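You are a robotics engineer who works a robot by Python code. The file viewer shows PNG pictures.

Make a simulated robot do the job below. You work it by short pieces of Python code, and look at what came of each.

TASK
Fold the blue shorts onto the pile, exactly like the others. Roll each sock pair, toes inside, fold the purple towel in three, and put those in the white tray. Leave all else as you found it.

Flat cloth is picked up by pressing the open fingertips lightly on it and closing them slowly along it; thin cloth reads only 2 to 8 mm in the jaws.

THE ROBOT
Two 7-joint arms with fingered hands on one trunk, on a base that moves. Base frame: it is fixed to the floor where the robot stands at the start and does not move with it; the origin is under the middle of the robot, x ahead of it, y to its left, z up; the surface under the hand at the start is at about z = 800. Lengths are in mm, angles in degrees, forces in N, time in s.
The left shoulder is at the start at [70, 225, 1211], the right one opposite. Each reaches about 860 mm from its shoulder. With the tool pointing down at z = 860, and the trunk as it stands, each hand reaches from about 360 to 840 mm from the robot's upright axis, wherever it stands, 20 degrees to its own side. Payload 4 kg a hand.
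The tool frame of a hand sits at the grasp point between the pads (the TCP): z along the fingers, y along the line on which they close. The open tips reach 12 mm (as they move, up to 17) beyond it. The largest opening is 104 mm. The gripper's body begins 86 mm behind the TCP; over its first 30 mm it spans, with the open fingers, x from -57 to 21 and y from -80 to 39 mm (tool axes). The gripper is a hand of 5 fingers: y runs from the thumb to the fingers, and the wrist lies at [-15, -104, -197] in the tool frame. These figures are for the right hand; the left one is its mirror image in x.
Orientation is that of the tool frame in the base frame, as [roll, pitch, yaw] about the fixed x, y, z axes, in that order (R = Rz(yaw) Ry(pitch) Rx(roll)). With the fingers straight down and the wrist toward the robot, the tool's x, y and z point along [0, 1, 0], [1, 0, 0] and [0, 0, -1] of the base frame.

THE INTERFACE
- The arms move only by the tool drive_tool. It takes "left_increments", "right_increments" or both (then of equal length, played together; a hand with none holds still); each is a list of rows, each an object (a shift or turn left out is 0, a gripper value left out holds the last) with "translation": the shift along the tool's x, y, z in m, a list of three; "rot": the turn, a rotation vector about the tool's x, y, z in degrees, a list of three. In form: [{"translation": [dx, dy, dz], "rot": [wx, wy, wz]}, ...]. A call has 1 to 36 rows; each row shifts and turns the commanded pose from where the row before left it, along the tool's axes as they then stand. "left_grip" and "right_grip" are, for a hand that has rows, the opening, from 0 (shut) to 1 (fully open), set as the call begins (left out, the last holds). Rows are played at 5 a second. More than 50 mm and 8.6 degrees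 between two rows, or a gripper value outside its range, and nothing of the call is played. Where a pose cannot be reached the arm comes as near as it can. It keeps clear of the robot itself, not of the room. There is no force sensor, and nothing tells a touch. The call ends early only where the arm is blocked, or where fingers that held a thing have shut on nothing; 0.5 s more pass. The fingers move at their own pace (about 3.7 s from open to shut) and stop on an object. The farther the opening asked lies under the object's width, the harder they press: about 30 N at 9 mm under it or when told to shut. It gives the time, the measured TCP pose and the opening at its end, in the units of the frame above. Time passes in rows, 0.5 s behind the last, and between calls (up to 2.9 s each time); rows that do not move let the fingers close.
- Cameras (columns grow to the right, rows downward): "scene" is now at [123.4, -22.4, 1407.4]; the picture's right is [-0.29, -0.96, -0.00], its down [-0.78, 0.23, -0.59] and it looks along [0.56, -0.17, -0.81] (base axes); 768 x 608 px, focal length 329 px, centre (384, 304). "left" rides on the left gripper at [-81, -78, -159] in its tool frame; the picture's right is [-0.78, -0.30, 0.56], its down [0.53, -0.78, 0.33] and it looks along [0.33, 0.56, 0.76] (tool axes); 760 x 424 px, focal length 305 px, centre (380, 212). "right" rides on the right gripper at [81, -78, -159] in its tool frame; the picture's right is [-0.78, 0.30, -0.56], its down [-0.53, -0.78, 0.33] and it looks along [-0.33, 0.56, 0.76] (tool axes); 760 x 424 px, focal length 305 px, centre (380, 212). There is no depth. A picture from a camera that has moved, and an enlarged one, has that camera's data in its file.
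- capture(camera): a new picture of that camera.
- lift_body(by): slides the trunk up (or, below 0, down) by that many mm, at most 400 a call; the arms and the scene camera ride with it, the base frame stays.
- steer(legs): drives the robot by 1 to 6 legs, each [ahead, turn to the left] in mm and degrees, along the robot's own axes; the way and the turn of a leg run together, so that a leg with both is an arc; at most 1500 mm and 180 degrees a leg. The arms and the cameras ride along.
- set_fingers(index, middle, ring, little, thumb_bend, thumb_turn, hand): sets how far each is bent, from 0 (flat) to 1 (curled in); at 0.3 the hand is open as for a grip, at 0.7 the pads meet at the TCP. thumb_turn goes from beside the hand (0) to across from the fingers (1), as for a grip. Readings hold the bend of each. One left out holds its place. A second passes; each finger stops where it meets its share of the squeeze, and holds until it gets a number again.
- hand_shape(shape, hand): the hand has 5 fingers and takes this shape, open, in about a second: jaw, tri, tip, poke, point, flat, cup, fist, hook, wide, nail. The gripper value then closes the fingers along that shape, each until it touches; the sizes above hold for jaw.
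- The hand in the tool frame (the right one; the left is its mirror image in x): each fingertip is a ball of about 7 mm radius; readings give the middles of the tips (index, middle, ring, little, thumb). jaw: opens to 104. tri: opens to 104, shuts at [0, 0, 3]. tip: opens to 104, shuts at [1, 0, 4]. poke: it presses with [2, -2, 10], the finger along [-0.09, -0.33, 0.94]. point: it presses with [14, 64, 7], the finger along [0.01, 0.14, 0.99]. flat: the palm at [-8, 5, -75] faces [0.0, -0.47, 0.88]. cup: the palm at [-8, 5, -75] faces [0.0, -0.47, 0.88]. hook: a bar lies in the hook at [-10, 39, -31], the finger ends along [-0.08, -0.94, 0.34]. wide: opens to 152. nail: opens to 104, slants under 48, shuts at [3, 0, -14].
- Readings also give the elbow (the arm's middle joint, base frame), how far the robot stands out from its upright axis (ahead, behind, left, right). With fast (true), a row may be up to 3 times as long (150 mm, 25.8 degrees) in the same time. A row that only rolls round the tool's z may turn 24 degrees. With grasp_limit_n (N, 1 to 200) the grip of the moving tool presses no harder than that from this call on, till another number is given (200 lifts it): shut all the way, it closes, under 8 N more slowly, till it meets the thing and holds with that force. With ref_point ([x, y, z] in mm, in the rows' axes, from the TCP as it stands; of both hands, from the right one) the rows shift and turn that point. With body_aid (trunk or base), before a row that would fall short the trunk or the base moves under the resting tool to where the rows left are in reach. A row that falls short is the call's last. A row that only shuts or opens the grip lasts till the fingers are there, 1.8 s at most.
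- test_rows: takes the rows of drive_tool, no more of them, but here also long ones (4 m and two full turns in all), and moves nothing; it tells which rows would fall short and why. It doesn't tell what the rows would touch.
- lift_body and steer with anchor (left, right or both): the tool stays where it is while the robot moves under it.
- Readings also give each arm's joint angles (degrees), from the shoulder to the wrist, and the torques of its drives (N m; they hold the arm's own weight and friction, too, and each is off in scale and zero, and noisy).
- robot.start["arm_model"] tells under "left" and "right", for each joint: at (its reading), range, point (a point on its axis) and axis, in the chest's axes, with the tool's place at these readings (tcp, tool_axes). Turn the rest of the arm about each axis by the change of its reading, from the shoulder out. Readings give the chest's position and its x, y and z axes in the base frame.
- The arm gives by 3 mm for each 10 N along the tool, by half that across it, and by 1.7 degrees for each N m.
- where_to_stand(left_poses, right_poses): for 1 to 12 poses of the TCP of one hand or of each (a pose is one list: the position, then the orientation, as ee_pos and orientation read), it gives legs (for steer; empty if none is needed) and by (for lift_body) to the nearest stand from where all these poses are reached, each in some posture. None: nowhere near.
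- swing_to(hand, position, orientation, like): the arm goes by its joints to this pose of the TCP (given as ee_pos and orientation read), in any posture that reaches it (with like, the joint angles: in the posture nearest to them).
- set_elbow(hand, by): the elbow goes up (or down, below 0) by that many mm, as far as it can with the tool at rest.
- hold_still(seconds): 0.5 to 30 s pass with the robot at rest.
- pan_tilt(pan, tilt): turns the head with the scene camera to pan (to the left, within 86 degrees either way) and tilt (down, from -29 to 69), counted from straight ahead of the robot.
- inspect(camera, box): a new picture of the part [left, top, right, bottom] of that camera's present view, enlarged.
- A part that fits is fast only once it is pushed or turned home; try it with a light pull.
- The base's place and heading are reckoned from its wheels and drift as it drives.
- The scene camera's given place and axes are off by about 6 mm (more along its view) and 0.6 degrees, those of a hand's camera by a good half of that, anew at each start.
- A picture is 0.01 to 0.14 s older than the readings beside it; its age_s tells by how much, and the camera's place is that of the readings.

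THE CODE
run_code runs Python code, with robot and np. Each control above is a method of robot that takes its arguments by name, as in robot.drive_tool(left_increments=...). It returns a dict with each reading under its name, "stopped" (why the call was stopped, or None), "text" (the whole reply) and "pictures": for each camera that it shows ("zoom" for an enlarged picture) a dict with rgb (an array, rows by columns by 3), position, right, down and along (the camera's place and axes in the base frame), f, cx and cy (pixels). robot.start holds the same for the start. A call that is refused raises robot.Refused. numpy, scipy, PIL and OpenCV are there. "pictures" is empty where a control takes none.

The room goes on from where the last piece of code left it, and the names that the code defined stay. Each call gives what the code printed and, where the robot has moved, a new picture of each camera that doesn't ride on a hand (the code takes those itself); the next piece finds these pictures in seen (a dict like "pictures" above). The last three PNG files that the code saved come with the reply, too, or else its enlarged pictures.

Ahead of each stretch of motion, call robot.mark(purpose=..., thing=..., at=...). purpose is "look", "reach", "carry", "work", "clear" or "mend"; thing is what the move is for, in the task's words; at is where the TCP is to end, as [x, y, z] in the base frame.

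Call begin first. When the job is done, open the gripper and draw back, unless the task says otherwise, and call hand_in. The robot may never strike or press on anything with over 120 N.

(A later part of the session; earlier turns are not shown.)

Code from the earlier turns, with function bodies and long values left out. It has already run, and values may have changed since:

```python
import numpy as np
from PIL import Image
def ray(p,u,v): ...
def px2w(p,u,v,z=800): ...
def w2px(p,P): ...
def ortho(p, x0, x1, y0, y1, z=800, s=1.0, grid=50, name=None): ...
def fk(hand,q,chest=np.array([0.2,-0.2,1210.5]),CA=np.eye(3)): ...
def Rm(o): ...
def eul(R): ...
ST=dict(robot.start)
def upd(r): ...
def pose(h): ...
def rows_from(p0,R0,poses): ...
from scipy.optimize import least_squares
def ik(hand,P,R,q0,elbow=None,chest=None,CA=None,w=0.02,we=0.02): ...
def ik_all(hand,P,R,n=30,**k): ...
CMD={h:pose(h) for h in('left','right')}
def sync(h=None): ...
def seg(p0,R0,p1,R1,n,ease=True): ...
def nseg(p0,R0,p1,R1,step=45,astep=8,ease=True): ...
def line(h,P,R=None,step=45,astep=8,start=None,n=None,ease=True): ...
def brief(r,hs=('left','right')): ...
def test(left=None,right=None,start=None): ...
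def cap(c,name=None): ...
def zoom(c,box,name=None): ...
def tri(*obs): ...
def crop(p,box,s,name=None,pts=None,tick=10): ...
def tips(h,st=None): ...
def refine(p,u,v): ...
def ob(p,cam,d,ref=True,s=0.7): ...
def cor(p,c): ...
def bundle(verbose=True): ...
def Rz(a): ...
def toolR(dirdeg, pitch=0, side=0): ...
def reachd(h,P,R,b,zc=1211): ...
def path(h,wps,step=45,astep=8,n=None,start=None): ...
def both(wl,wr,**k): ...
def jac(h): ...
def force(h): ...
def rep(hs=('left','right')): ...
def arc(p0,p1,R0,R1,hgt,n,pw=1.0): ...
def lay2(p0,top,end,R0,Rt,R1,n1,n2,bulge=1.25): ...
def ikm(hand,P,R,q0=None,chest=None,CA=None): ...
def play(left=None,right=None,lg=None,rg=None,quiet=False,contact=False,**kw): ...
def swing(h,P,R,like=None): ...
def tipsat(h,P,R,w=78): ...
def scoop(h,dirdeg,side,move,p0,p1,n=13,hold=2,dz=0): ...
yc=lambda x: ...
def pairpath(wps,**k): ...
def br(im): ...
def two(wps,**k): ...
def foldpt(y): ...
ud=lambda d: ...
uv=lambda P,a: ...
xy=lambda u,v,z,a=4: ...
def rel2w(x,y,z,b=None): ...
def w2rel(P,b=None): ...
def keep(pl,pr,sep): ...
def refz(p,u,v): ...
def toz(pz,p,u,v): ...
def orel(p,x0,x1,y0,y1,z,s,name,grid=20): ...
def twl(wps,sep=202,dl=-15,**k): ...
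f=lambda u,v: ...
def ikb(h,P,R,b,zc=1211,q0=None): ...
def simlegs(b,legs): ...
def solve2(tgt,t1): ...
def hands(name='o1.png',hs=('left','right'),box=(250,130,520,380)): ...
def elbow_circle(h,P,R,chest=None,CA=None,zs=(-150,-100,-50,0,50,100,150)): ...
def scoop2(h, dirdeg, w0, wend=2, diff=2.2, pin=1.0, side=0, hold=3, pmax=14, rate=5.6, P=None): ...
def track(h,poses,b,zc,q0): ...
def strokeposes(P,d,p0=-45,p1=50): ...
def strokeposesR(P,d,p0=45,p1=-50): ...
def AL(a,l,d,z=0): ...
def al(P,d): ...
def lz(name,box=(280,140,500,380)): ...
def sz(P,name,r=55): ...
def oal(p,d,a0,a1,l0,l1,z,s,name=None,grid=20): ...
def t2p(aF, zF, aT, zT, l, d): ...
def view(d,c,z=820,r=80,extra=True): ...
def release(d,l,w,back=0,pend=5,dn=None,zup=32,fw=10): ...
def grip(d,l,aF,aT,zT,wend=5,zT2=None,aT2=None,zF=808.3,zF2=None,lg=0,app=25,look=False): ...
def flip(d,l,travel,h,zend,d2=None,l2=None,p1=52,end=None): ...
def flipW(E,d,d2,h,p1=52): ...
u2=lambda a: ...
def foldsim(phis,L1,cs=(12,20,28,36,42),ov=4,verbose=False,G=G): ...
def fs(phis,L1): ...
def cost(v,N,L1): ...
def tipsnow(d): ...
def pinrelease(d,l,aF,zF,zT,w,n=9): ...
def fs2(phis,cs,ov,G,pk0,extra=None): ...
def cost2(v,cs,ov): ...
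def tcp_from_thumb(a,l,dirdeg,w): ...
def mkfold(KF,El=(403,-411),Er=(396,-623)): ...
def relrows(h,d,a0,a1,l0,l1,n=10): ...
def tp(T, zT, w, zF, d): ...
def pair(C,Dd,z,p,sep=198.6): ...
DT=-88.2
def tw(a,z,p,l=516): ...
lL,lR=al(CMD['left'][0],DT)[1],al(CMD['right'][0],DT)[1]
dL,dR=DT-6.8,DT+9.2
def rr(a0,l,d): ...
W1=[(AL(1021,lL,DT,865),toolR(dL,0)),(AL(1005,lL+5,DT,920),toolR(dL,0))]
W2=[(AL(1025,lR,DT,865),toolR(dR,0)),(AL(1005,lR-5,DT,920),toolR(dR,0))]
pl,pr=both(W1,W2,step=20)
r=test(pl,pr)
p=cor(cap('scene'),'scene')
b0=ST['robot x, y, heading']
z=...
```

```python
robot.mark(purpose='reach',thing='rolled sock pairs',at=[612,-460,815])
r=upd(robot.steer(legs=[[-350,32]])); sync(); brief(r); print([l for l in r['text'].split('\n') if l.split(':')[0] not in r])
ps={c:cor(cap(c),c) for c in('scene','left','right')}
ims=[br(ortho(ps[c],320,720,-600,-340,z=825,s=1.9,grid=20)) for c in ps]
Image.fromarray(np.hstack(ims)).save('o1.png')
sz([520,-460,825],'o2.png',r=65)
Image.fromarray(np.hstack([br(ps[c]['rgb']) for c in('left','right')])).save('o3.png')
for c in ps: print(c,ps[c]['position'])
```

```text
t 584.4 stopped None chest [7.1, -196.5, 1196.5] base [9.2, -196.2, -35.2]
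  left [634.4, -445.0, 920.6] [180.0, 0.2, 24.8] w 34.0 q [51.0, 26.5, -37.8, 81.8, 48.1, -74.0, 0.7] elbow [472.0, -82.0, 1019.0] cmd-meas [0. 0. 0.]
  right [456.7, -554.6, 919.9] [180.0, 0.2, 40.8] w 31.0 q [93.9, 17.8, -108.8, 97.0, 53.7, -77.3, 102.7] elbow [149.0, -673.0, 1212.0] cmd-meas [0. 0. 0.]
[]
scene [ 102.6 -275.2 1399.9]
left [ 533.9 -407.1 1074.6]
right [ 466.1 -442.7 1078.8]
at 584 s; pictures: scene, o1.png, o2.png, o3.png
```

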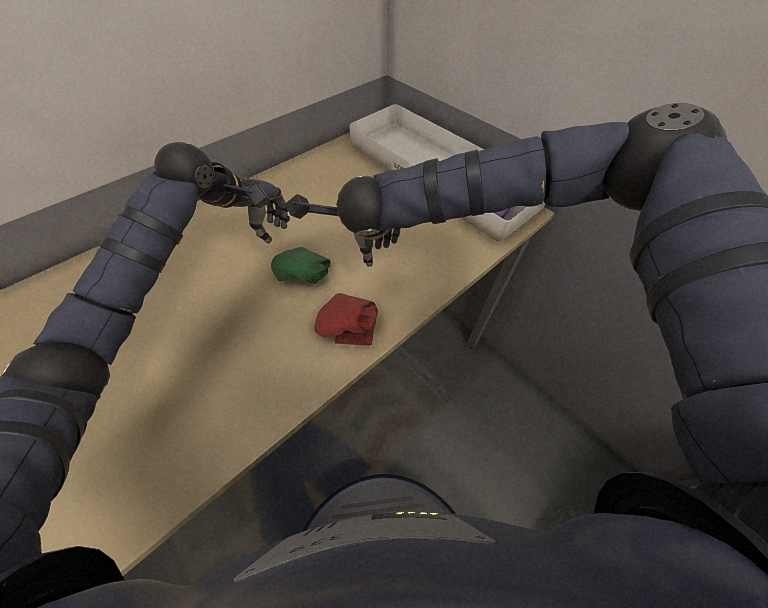

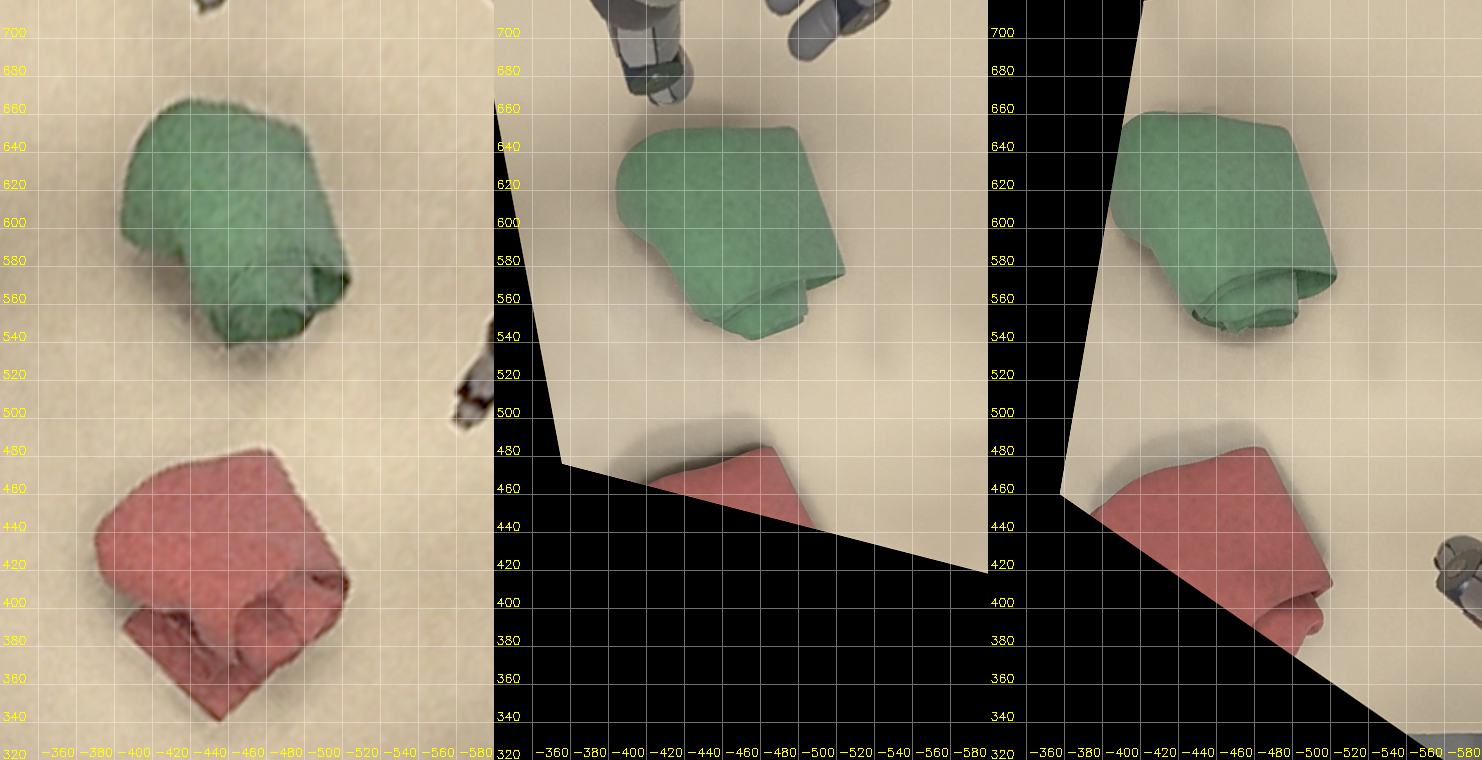

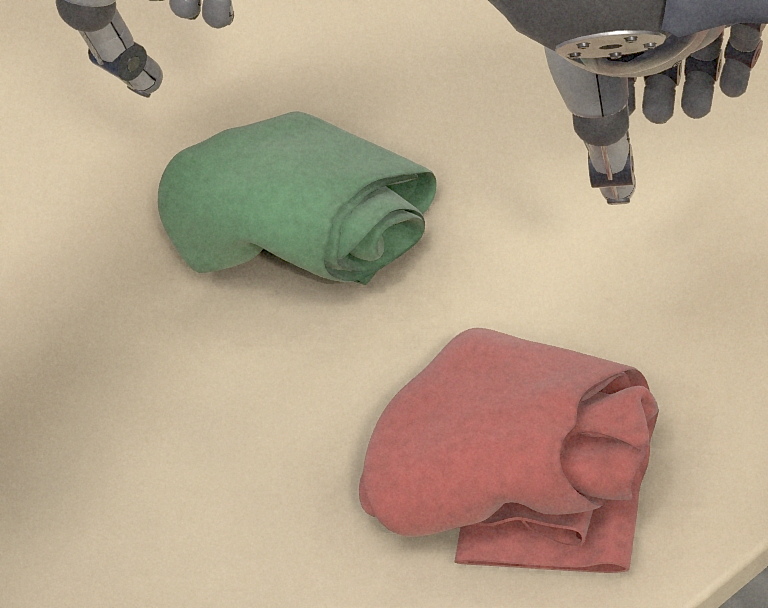

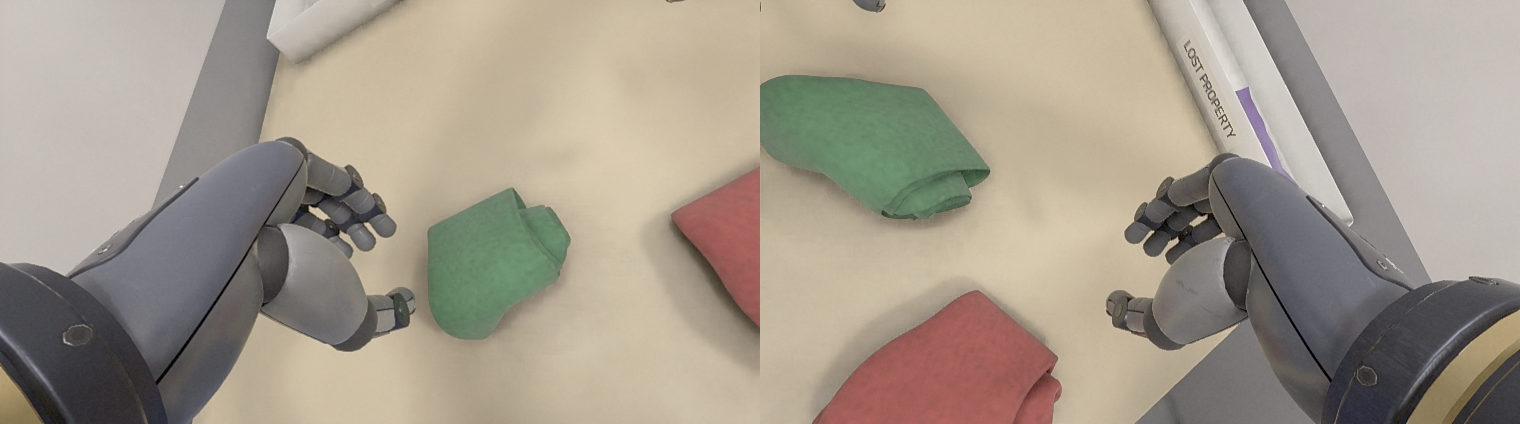

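```python
z1=sz([420,-455,825],'o1.png',r=32); z2=sz([605,-460,825],'o2.png',r=30)
print(z1['position'])
a=oal(z1,-52,520,720,-20,180,800,3.5,grid=20); b=oal(z1,-52,520,720,-20,180,835,3.5,grid=20)
Image.fromarray(np.hstack([br(a),br(b)])).save('o3.png')
```

```text
[ 102.6 -275.2 1399.9]
at 584 s; pictures: o1.png, o2.png, o3.png
```

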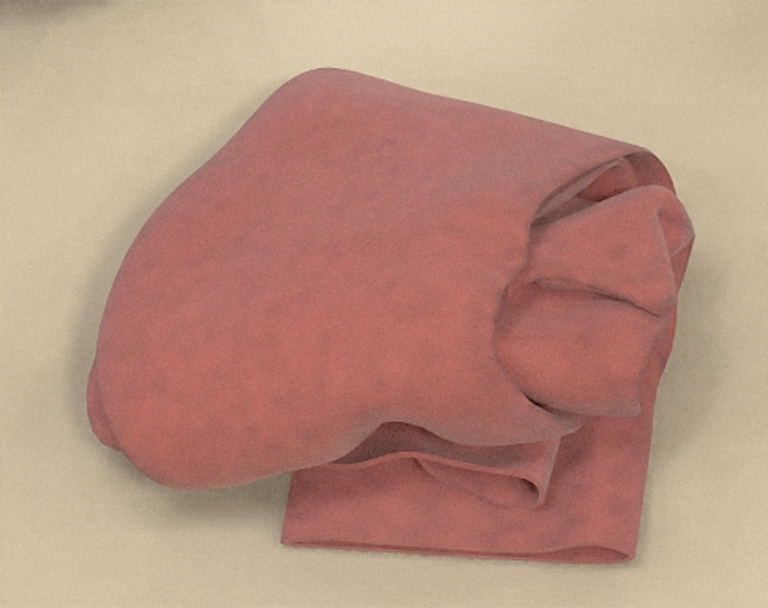

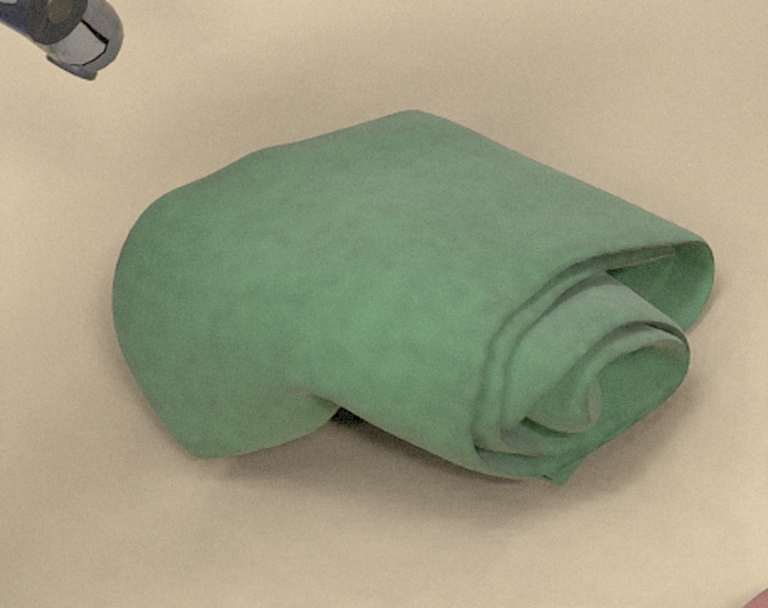

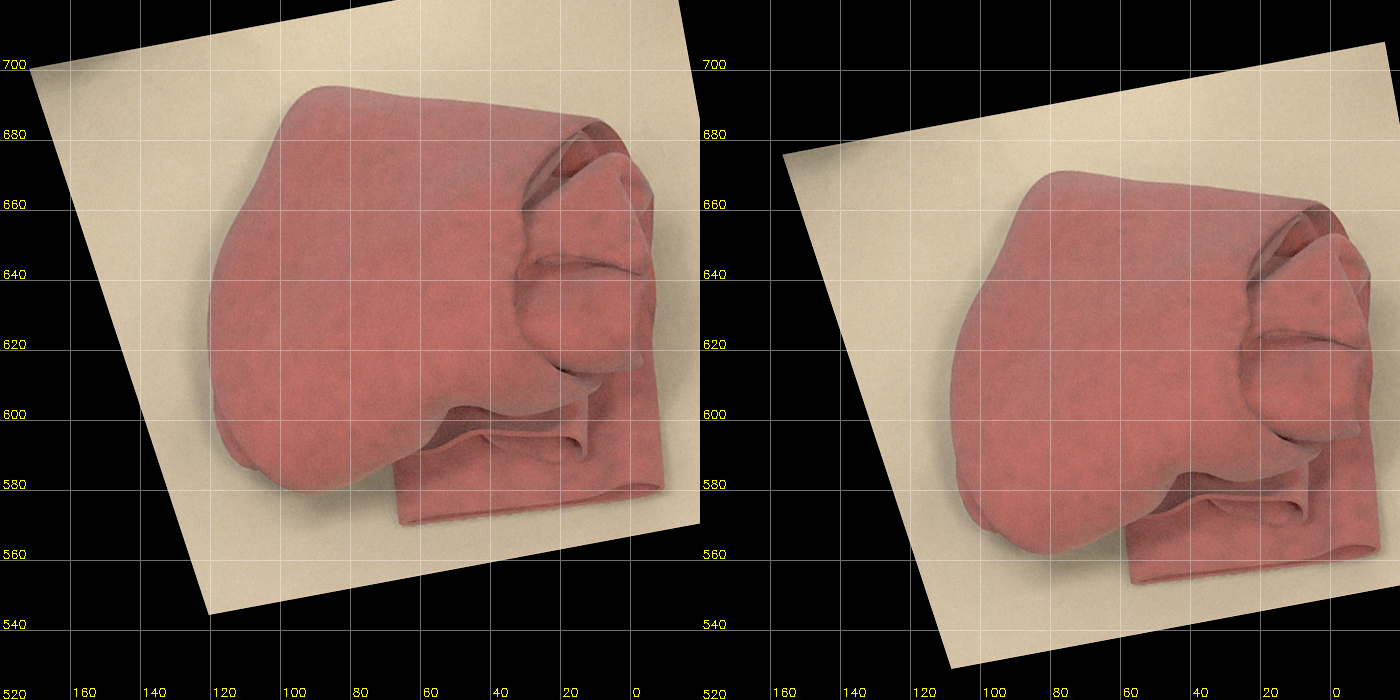

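```python
dG,dRd=-68,-55
G=AL(658,373,dG); Tr=AL(577,42,-52); Rd=Tr+ud(dRd)*60
print(G,Rd)
pl=line('left',G+[0,0,872],toolR(dG,0),n=13); pr=line('right',Rd+[0,0,878],toolR(dRd,0),n=13)
def camw(P,R,h): return P+R@np.array([-81 if h=='left' else 81,-78,-159])
print([round(np.linalg.norm(camw(*a,'left')-camw(*b,'right'))) for a,b in zip(pl,pr)])
r=test(pl+line('left',G+[0,0,812],start=pl[-1],n=4),pr+line('right',Rd+[0,0,812],start=pr[-1],n=4))
if 'every row' in r['text']:
    robot.mark(purpose='reach',thing='rolled sock pairs',at=[float(G[0]),float(G[1]),812.])
    play(pl,pr,lg=1,rg=1); rep()
    ps={c:cor(cap(c),c) for c in('scene','left','right')}
    a=br(oal(ps['left'],dG,570,750,290,470,822,3.5)); b=br(oal(ps['right'],dRd,550,730,-10,170,822,3.5))
    Image.fromarray(np.hstack([a,b])).save('o1.png')
    print(al(G,dG),al(Rd,dRd),[ (al(ps[c]['position'],d),ps[c]['position'][2]) for c,d in(('left',dG),('right',dRd))])
    hands('o2.png',box=(230,110,600,400))
```

```text
[ 592.3 -470.4    0. ] [ 422.7 -478.     0. ]
[67, 64, 61, 57, 55, 54, 55, 57, 60, 64, 68, 72, 75]
every row is in reach
left fingertips at the last pose, as now bent (base frame): [[596.0, -494.0, 808.0], [611.0, -488.0, 808.0], [628.0, -482.0, 812.0], [642.0, -478.0, 824.0], [584.0, -448.0, 809.0]]
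right fingertips at the last pose, as now bent (base frame): [[441.0, -494.0, 808.0], [427.0, -504.0, 808.0], [414.0, -513.0, 812.0], [402.0, -524.0, 824.0], [410.0, -460.0, 809.0]]
t 587.3 stopped None chest [7.4, -197.0, 1197.0] base [9.2, -196.2, -35.1]
  left [592.2, -470.0, 871.5] [-179.9, 0.2, 22.2] w 97.2 q [46.0, 23.3, -41.0, 83.3, 43.7, -69.8, 2.6] elbow [452.0, -89.0, 994.0] cmd-meas [ 0.1 -0.4  0.5]
  right [423.3, -478.2, 877.9] [179.9, 0.1, 35.3] w 97.0 q [88.6, 9.6, -110.3, 102.2, 50.4, -87.6, 120.3] elbow [183.0, -640.0, 1182.0] cmd-meas [-0.6  0.2  0.1]
left z [592.2, -470.0, 871.5] d [-0.1  0.4 -0.5] F [ 0.3 -1.   0.9] w 97.2 tips [[-6.1, 59.1, 3.8], [11.0, 58.9, 4.4], [0.3, -60.3, 2.1]]
right z [423.3, -478.2, 877.9] d [ 0.6 -0.2 -0.1] F [ 1.1 -0.6  3.7] w 97.0 tips [[5.8, 59.1, 2.5], [-11.2, 58.7, 4.1], [0.9, -58.9, 1.8]]
[658. 373.] [634.   72.1] [(array([582. , 296.8]), np.float64(1025.608851126388)), (array([555.6, 151.7]), np.float64(1036.705459609346))]
at 588 s; pictures: scene, o1.png, o2.png
```

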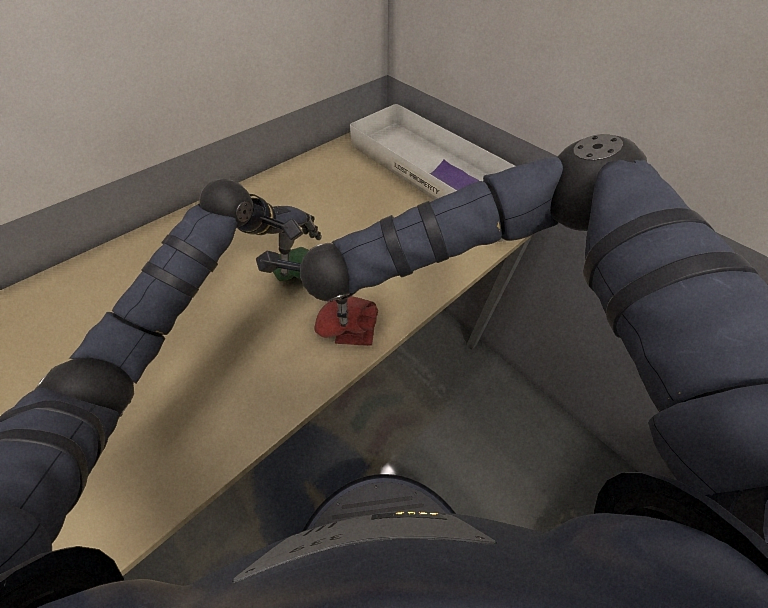

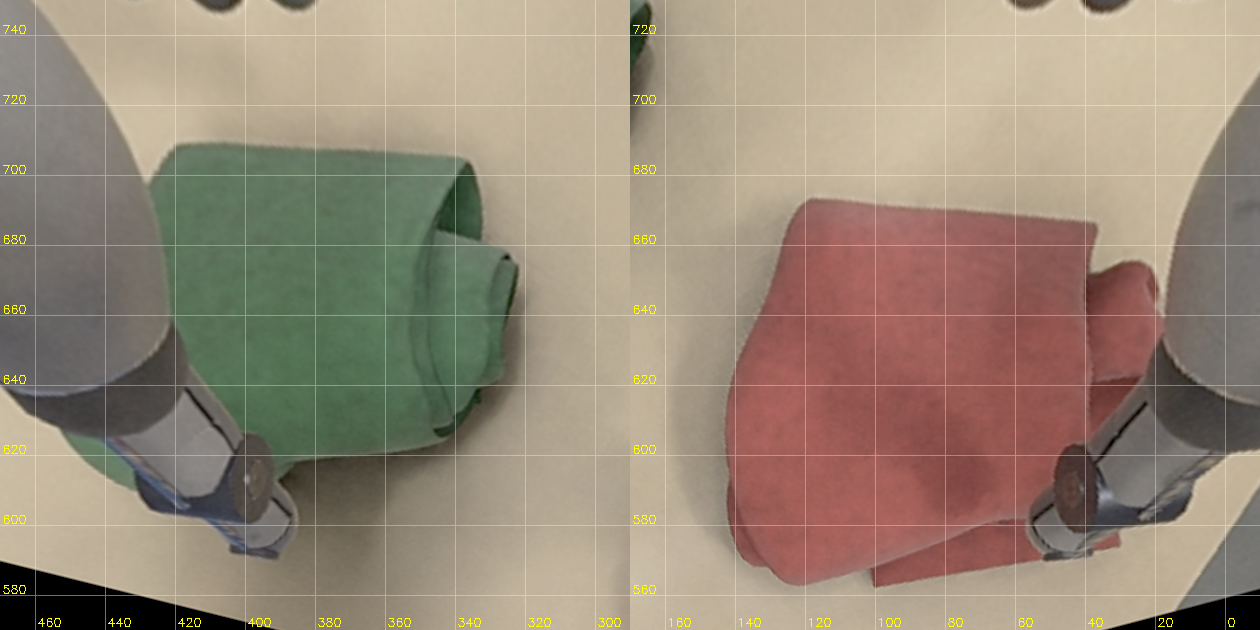

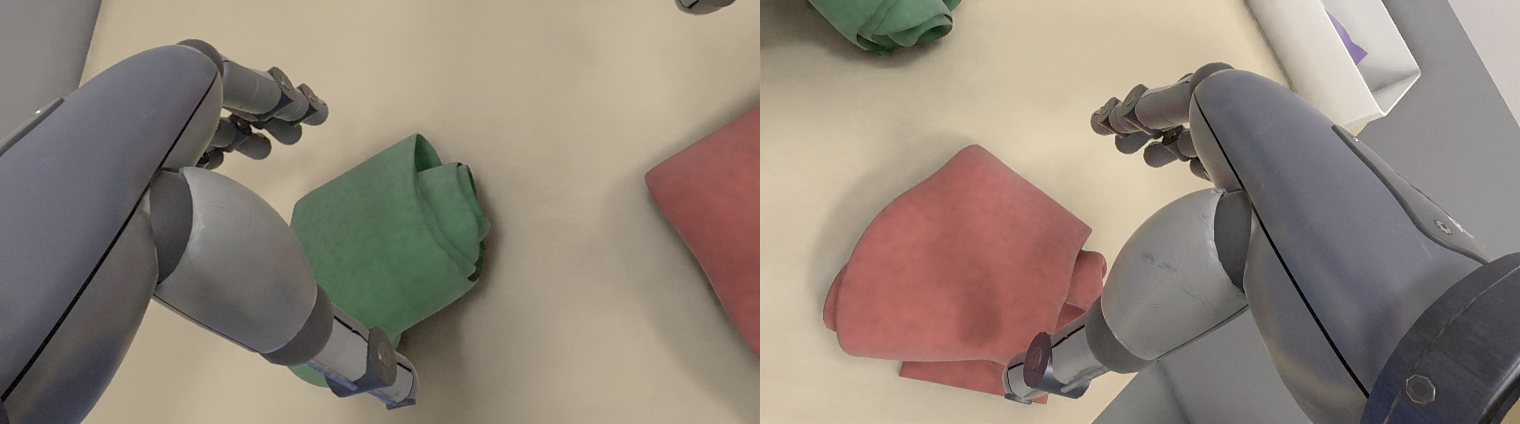

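```python
G=AL(660,373,dG); Rd=AL(632.5,69,dRd)
pl=line('left',G+[0,0,812.6],n=5); pr=line('right',Rd+[0,0,812.6],n=5)
def closing(P,d,w0,w1,pin,z):
    n=int(np.ceil((w0-w1)/5.6)); out=[]
    for i in range(1,n+1):
        w=max(w1,w0-5.6*i); out.append((np.array([P[0],P[1],z])+ud(d)*pin*(w0-w)/2,toolR(d,0)))
    return out
cl=closing(G,dG,104,40,-0.45,812.6); cr=closing(Rd,dRd,104,40,-1,812.6)
r=test(pl+cl,pr+cr)
if 'every row' in r['text']:
    play(pl,pr,contact=True,quiet=True); rep()
    hands('o1.png',box=(230,110,600,400))
```

```text
every row is in reach
left fingertips at the last pose, as now bent (base frame): [[604.0, -515.0, 809.0], [620.0, -509.0, 808.0], [636.0, -503.0, 812.0], [648.0, -493.0, 830.0], [565.0, -403.0, 811.0]]
right fingertips at the last pose, as now bent (base frame): [[440.0, -498.0, 810.0], [426.0, -507.0, 809.0], [412.0, -517.0, 813.0], [398.0, -523.0, 831.0], [368.0, -404.0, 812.0]]
left z [592.8, -471.4, 812.3] d [-0.3  0.8 -0.3] F [ 1.9 -2.7 -0.6] w 97.2 tips [[-6.1, 59.1, 3.8], [11.0, 58.9, 4.4], [0.3, -60.3, 2.1]]
right z [419.6, -479.0, 812.2] d [ 0.3 -0.5 -0.4] F [ 2.9 -1.3  2.3] w 97.0 tips [[5.8, 59.1, 2.5], [-11.2, 58.7, 4.1], [0.2, -59.8, 1.8]]
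at 592 s; pictures: scene, o1.png
```

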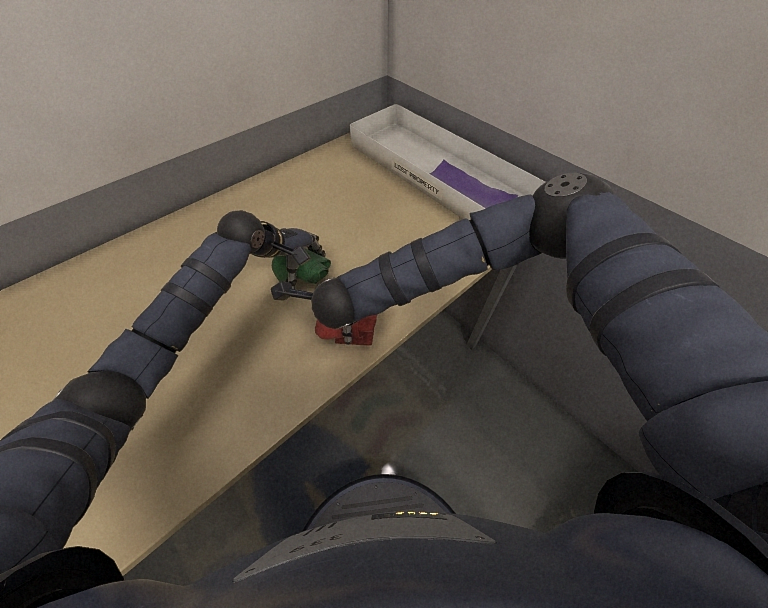

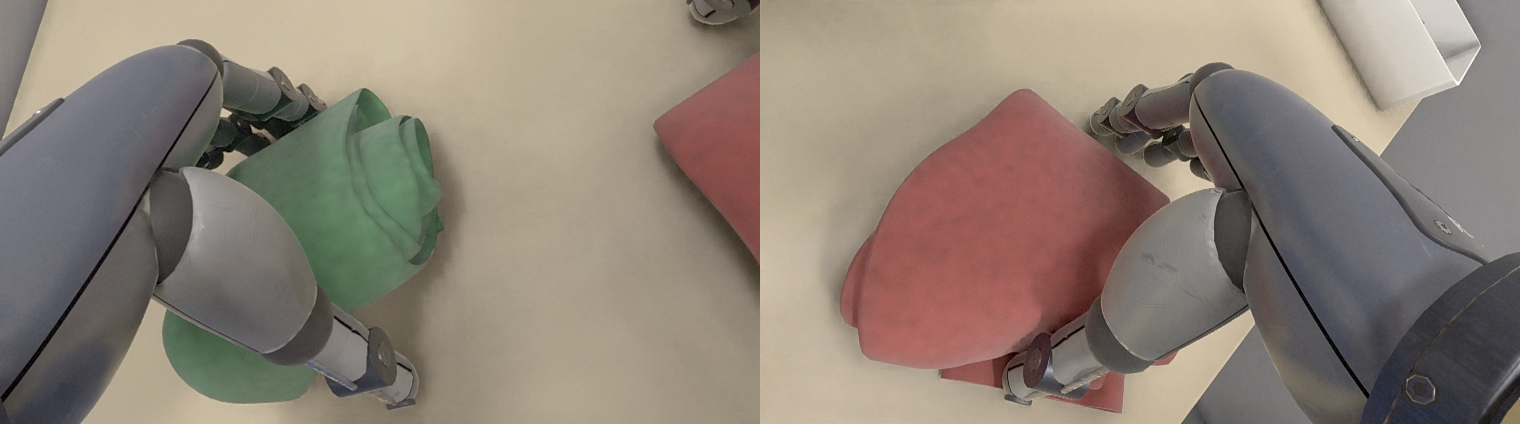

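```python
cl=closing(G,dG,104,40,-0.45,812.2); cr=closing(Rd,dRd,104,40,-1,812.2)
play(cl+[cl[-1]],cr+[cr[-1]],lg=40/104,rg=40/104,contact=True,grasp_limit_n=12); rep()
hands('o1.png',box=(230,110,600,400))
sz([500,-460,830],'o2.png',r=60);
```

```text
t 597.1 stopped None chest [6.9, -196.9, 1197.5] base [9.0, -196.1, -35.1]
  left [587.0, -458.0, 812.4] [-179.9, 0.2, 22.2] w 23.0 q [40.3, 23.8, -41.8, 81.0, 41.9, -62.6, 0.5] elbow [435.0, -75.0, 973.0] cmd-meas [ 0.7 -0.9 -0.2]
  right [401.6, -452.4, 812.8] [-180.0, 0.0, 35.2] w 23.0 q [80.6, 6.5, -114.6, 100.8, 43.2, -87.7, 126.4] elbow [190.0, -623.0, 1135.0] cmd-meas [-0.6  0.1 -0.6]
left z [587.0, -458.0, 812.4] d [-0.7  0.9  0.2] F [ 2.8 -4.   0.8] w 23.0 tips [[-5.6, 18.3, 4.3], [11.0, 17.8, 4.7], [-0.9, -21.5, 3.4]]
right z [401.6, -452.4, 812.8] d [ 0.6 -0.1  0.6] F [ 2.6 -2.3  6. ] w 23.0 tips [[5.9, 18.0, 3.7], [-10.5, 18.4, 4.1], [0.2, -20.2, 3.3]]
at 598 s; pictures: scene, o1.png, o2.png
```

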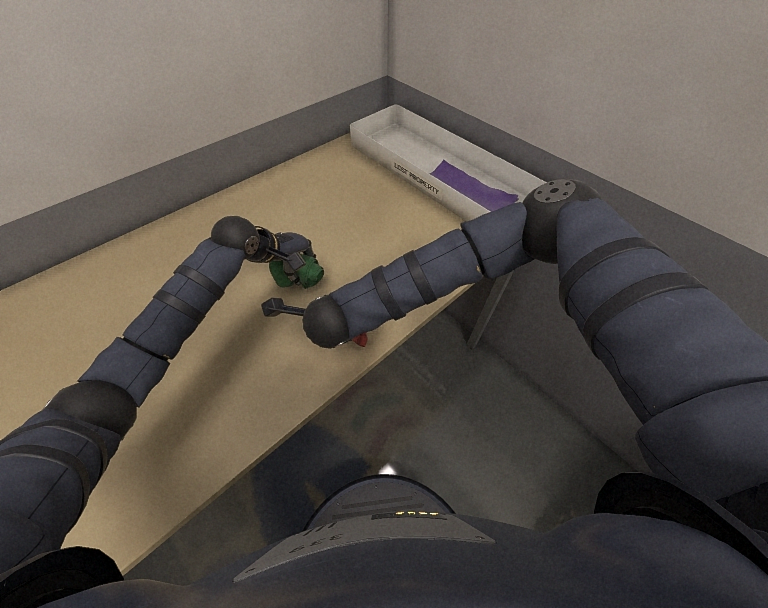

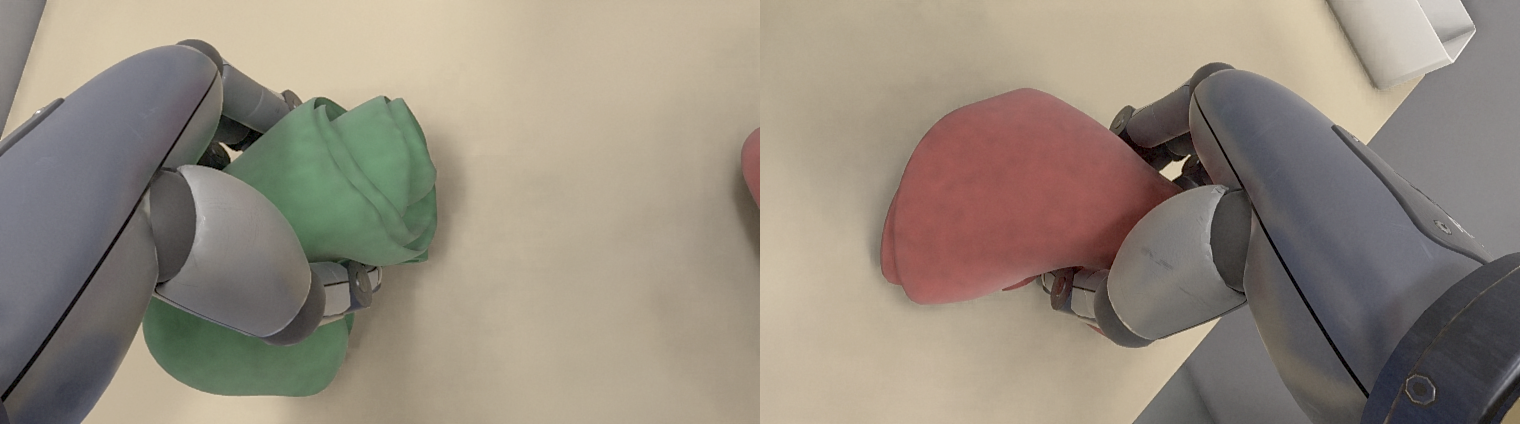

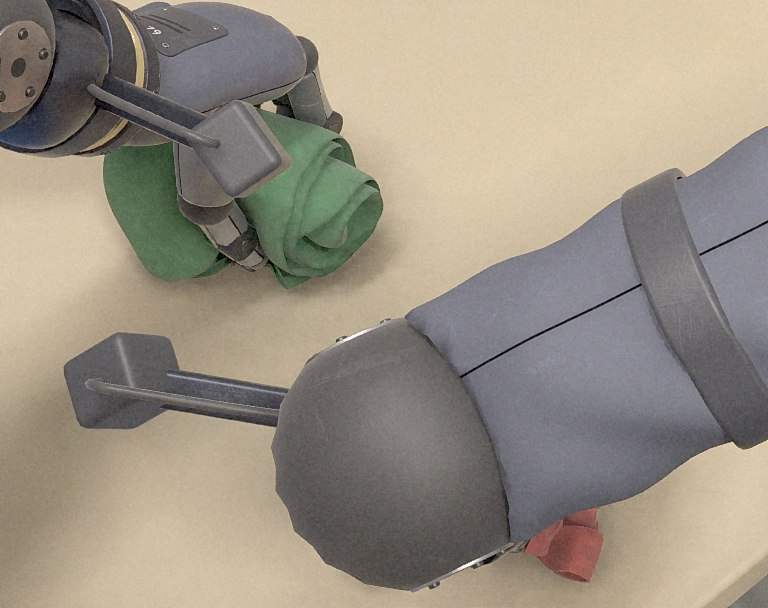

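```python
p=cor(cap('scene'),'scene'); ortho(p,300,1050,-1160,-800,z=873,s=1.3,name='o3.png')
robot.mark(purpose='carry',thing='rolled sock pairs',at=[880,-965,820])
pl=line('left',CMD['left'][0]+[4,-2,70],n=6); pr=line('right',CMD['right'][0]+[0,-2,70],n=6)
play(pl,pr); rep()
hands('o1.png',box=(230,110,600,400))
sz([500,-460,860],'o2.png',r=65);
```

```text
t 602.4 stopped None chest [7.3, -196.9, 1196.3] base [9.0, -196.1, -35.1]
  left [591.2, -459.9, 882.6] [-179.9, 0.2, 22.2] w 18.0 q [45.8, 24.7, -39.9, 86.1, 44.5, -71.7, 3.0] elbow [454.0, -81.0, 995.0] cmd-meas [ 0.5 -1.  -0.4]
  right [401.4, -454.4, 882.6] [179.9, 0.1, 35.2] w 19.8 q [88.4, 8.5, -109.6, 107.1, 50.9, -91.8, 124.5] elbow [187.0, -635.0, 1181.0] cmd-meas [-0.4  0.1 -0.4]
left z [591.2, -459.9, 882.6] d [-0.5  1.   0.4] F [ 0.7 -2.7  0.1] w 18.0 tips [[-5.9, 14.5, 4.0], [10.9, 14.8, 3.9], [-0.3, -19.2, 2.9]]
right z [401.4, -454.4, 882.6] d [ 0.4 -0.1  0.4] F [ 1.8 -0.6  3.5] w 19.8 tips [[6.6, 15.0, 4.6], [-10.6, 16.2, 3.5], [0.2, -20.2, 3.3]]
at 603 s; pictures: scene, o3.png, o1.png, o2.png
```

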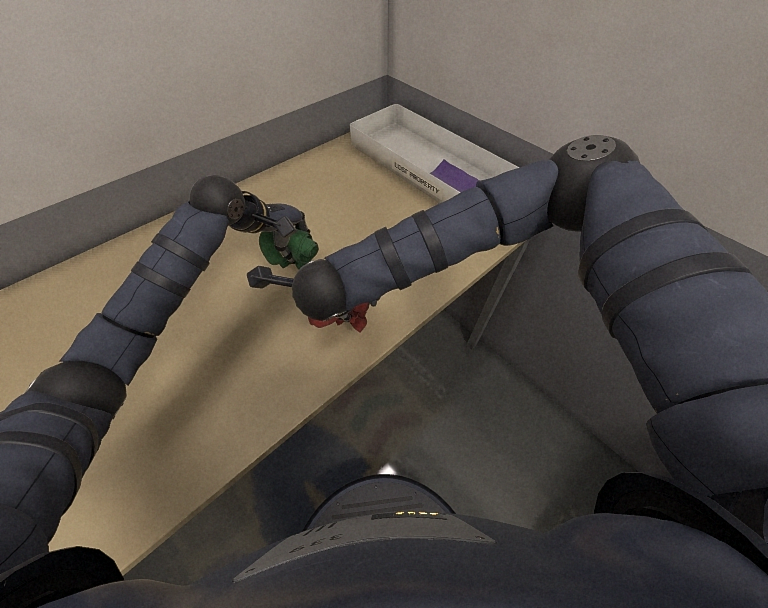

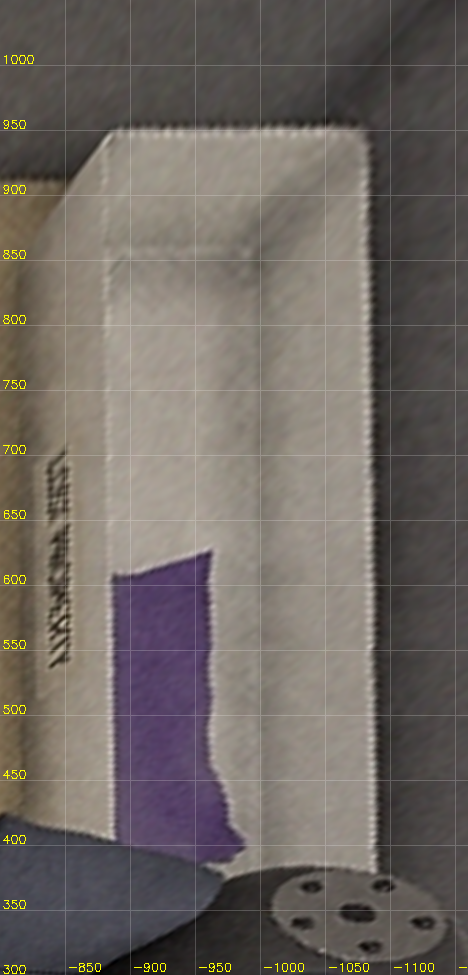

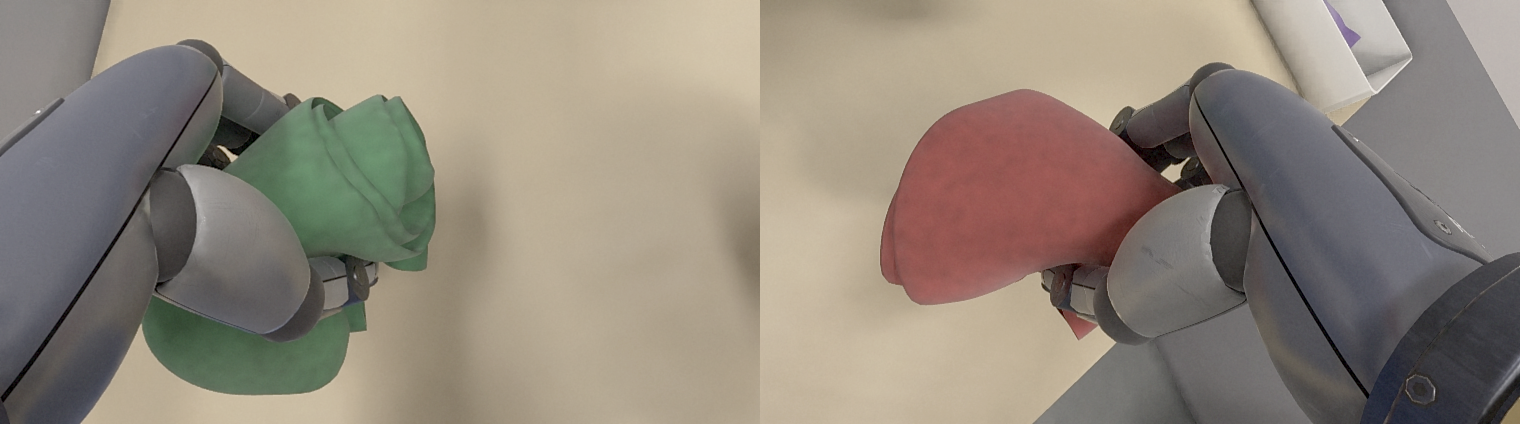

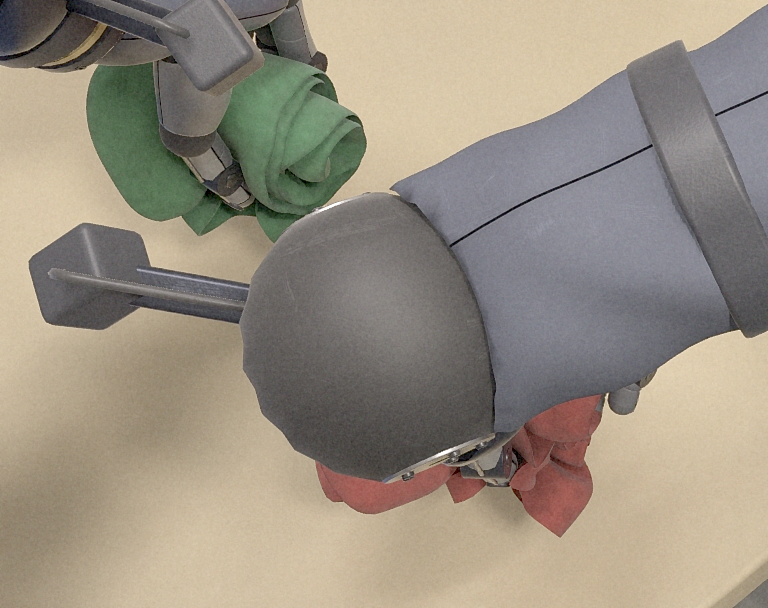

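```python
b0=ST['robot x, y, heading']; S2=[275,-545,-45]
def f(v): 
    e=simlegs(b0,[[v[0],v[1]],[v[0],v[2]]]); return e-np.array(S2)
s=least_squares(f,[220,-25,15]); legs=[[round(s.x[0]),round(s.x[1],1)],[round(s.x[0]),round(s.x[2],1)]]; print(legs)
def back(P,d): 
    r_=w2rel(P,S2); return rel2w(*r_), toolR(d-S2[2]+b0[2],0)
Lp=back([866,-960,940],-72); Rp=back([655,-965,940],-70)
pl=line('left',*Lp,step=25); pr=line('right',*Rp,step=25); n=max(len(pl),len(pr))
pl=line('left',*Lp,n=n); pr=line('right',*Rp,n=n)
print(Lp[0],Rp[0],[round(np.linalg.norm(camw(*a,'left')-camw(*b,'right'))) for a,b in zip(pl,pr)])
print(ikb('left',[868,-990,816],toolR(-72),S2,1196,ST['left_joint angles']),ikb('right',[728,-995,816],toolR(-72),S2,1196,ST['right_joint angles']),ikb('right',[728,-975,930],toolR(-72),S2,1196,ST['right_joint angles']))
r=test(pl,pr)
```

```text
[[221, np.float64(-30.2)], [221, np.float64(20.3)]]
[ 662.6 -503.3  940. ] [ 455.6 -544.5  940. ] [96, 93, 88, 84, 81, 78, 76]
([57, 9, -42, 44, 43, -53, -8], 0.0, [709, -610, 1029], 32) ([71, 3, -95, 63, 38, -79, 98], 0.0, [389, -972, 1089], 26) ([89, 4, -100, 74, 55, -86, 102], 0.0, [396, -990, 1184], 27)
every row is in reach
left fingertips at the last pose, as now bent (base frame): [[664.0, -519.0, 936.0], [679.0, -511.0, 936.0], [692.0, -499.0, 940.0], [706.0, -494.0, 952.0], [654.0, -486.0, 937.0]]
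right fingertips at the last pose, as now bent (base frame): [[469.0, -556.0, 936.0], [454.0, -564.0, 936.0], [437.0, -569.0, 939.0], [424.0, -577.0, 952.0], [446.0, -528.0, 937.0]]
at 603 s; pictures: scene
```

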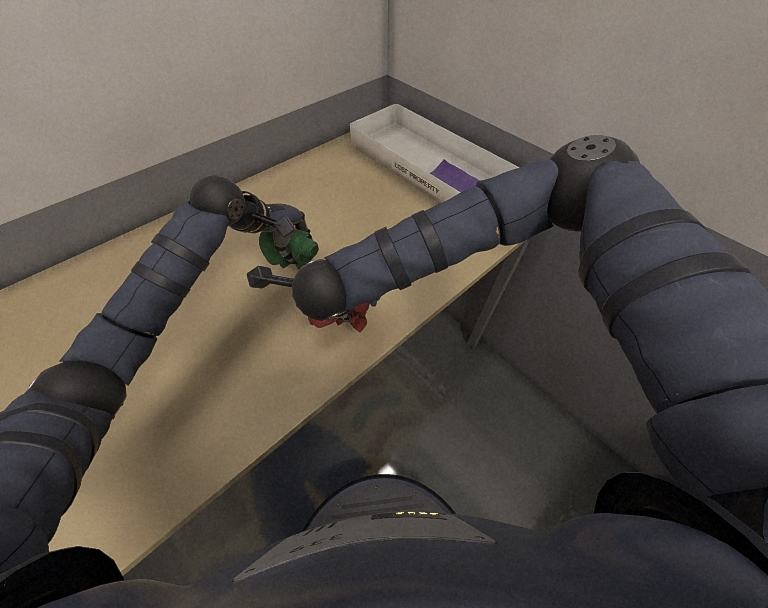

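```python
play(pl,pr)
e=w2rel(ST['right_elbow']); ee=rel2w(*e,S2); print('elbow at S2',ee)
if ee[1]>-1035:
    r=upd(robot.steer(legs=[[float(a),float(b)] for a,b in legs])); sync(); brief(r); print([l for l in r['text'].split('\n') if l.split(':')[0] not in r])
    ps={c:cor(cap(c),c) for c in('scene','left','right')}
    ims=[br(ortho(ps[c],560,1020,-1140,-840,z=873,s=1.6,grid=50)) for c in ps]
    Image.fromarray(np.hstack(ims)).save('o1.png')
    sz([770,-970,900],'o2.png',r=65)
    Image.fromarray(np.hstack([br(ps[c]['rgb']) for c in('left','right')])).save('o3.png')
    for c in ps: print(c,ps[c]['position'])
```

```text
t 605.0 stopped None chest [7.1, -197.3, 1197.4] base [9.0, -196.1, -35.1]
  left [662.2, -503.0, 939.5] [-179.8, 0.1, 28.0] w 18.0 q [60.0, 17.0, -39.5, 65.2, 44.6, -71.9, 0.0] elbow [475.0, -147.0, 1051.0] cmd-meas [ 0.4 -0.3  0.5]
  right [455.6, -544.9, 940.0] [-179.8, -0.1, 30.1] w 19.8 q [93.7, 14.7, -104.9, 95.4, 56.8, -87.1, 110.3] elbow [163.0, -661.0, 1213.0] cmd-meas [-0.   0.4 -0. ]
elbow at S2 [  346.8 -1029.5  1213. ]
t 620.9 stopped None chest [277.1, -539.5, 1197.5] base [273.6, -538.6, -44.3]
  left [875.4, -945.4, 939.9] [-179.9, 0.1, 18.8] w 18.0 q [59.9, 17.0, -39.5, 65.3, 44.6, -71.9, 0.0] elbow [747.0, -564.0, 1050.9] cmd-meas [0. 0. 0.]
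  right [665.0, -954.3, 939.9] [-179.9, -0.1, 20.9] w 19.5 q [93.6, 14.7, -104.9, 95.3, 56.7, -87.1, 110.3] elbow [358.0, -1022.0, 1213.0] cmd-meas [0. 0. 0.]
[]
scene [ 359.  -632.4 1400.8]
left [ 778.7 -897.7 1093.8]
right [ 711.1 -852.7 1099.4]
at 621 s; pictures: scene, o1.png, o2.png, o3.png
```

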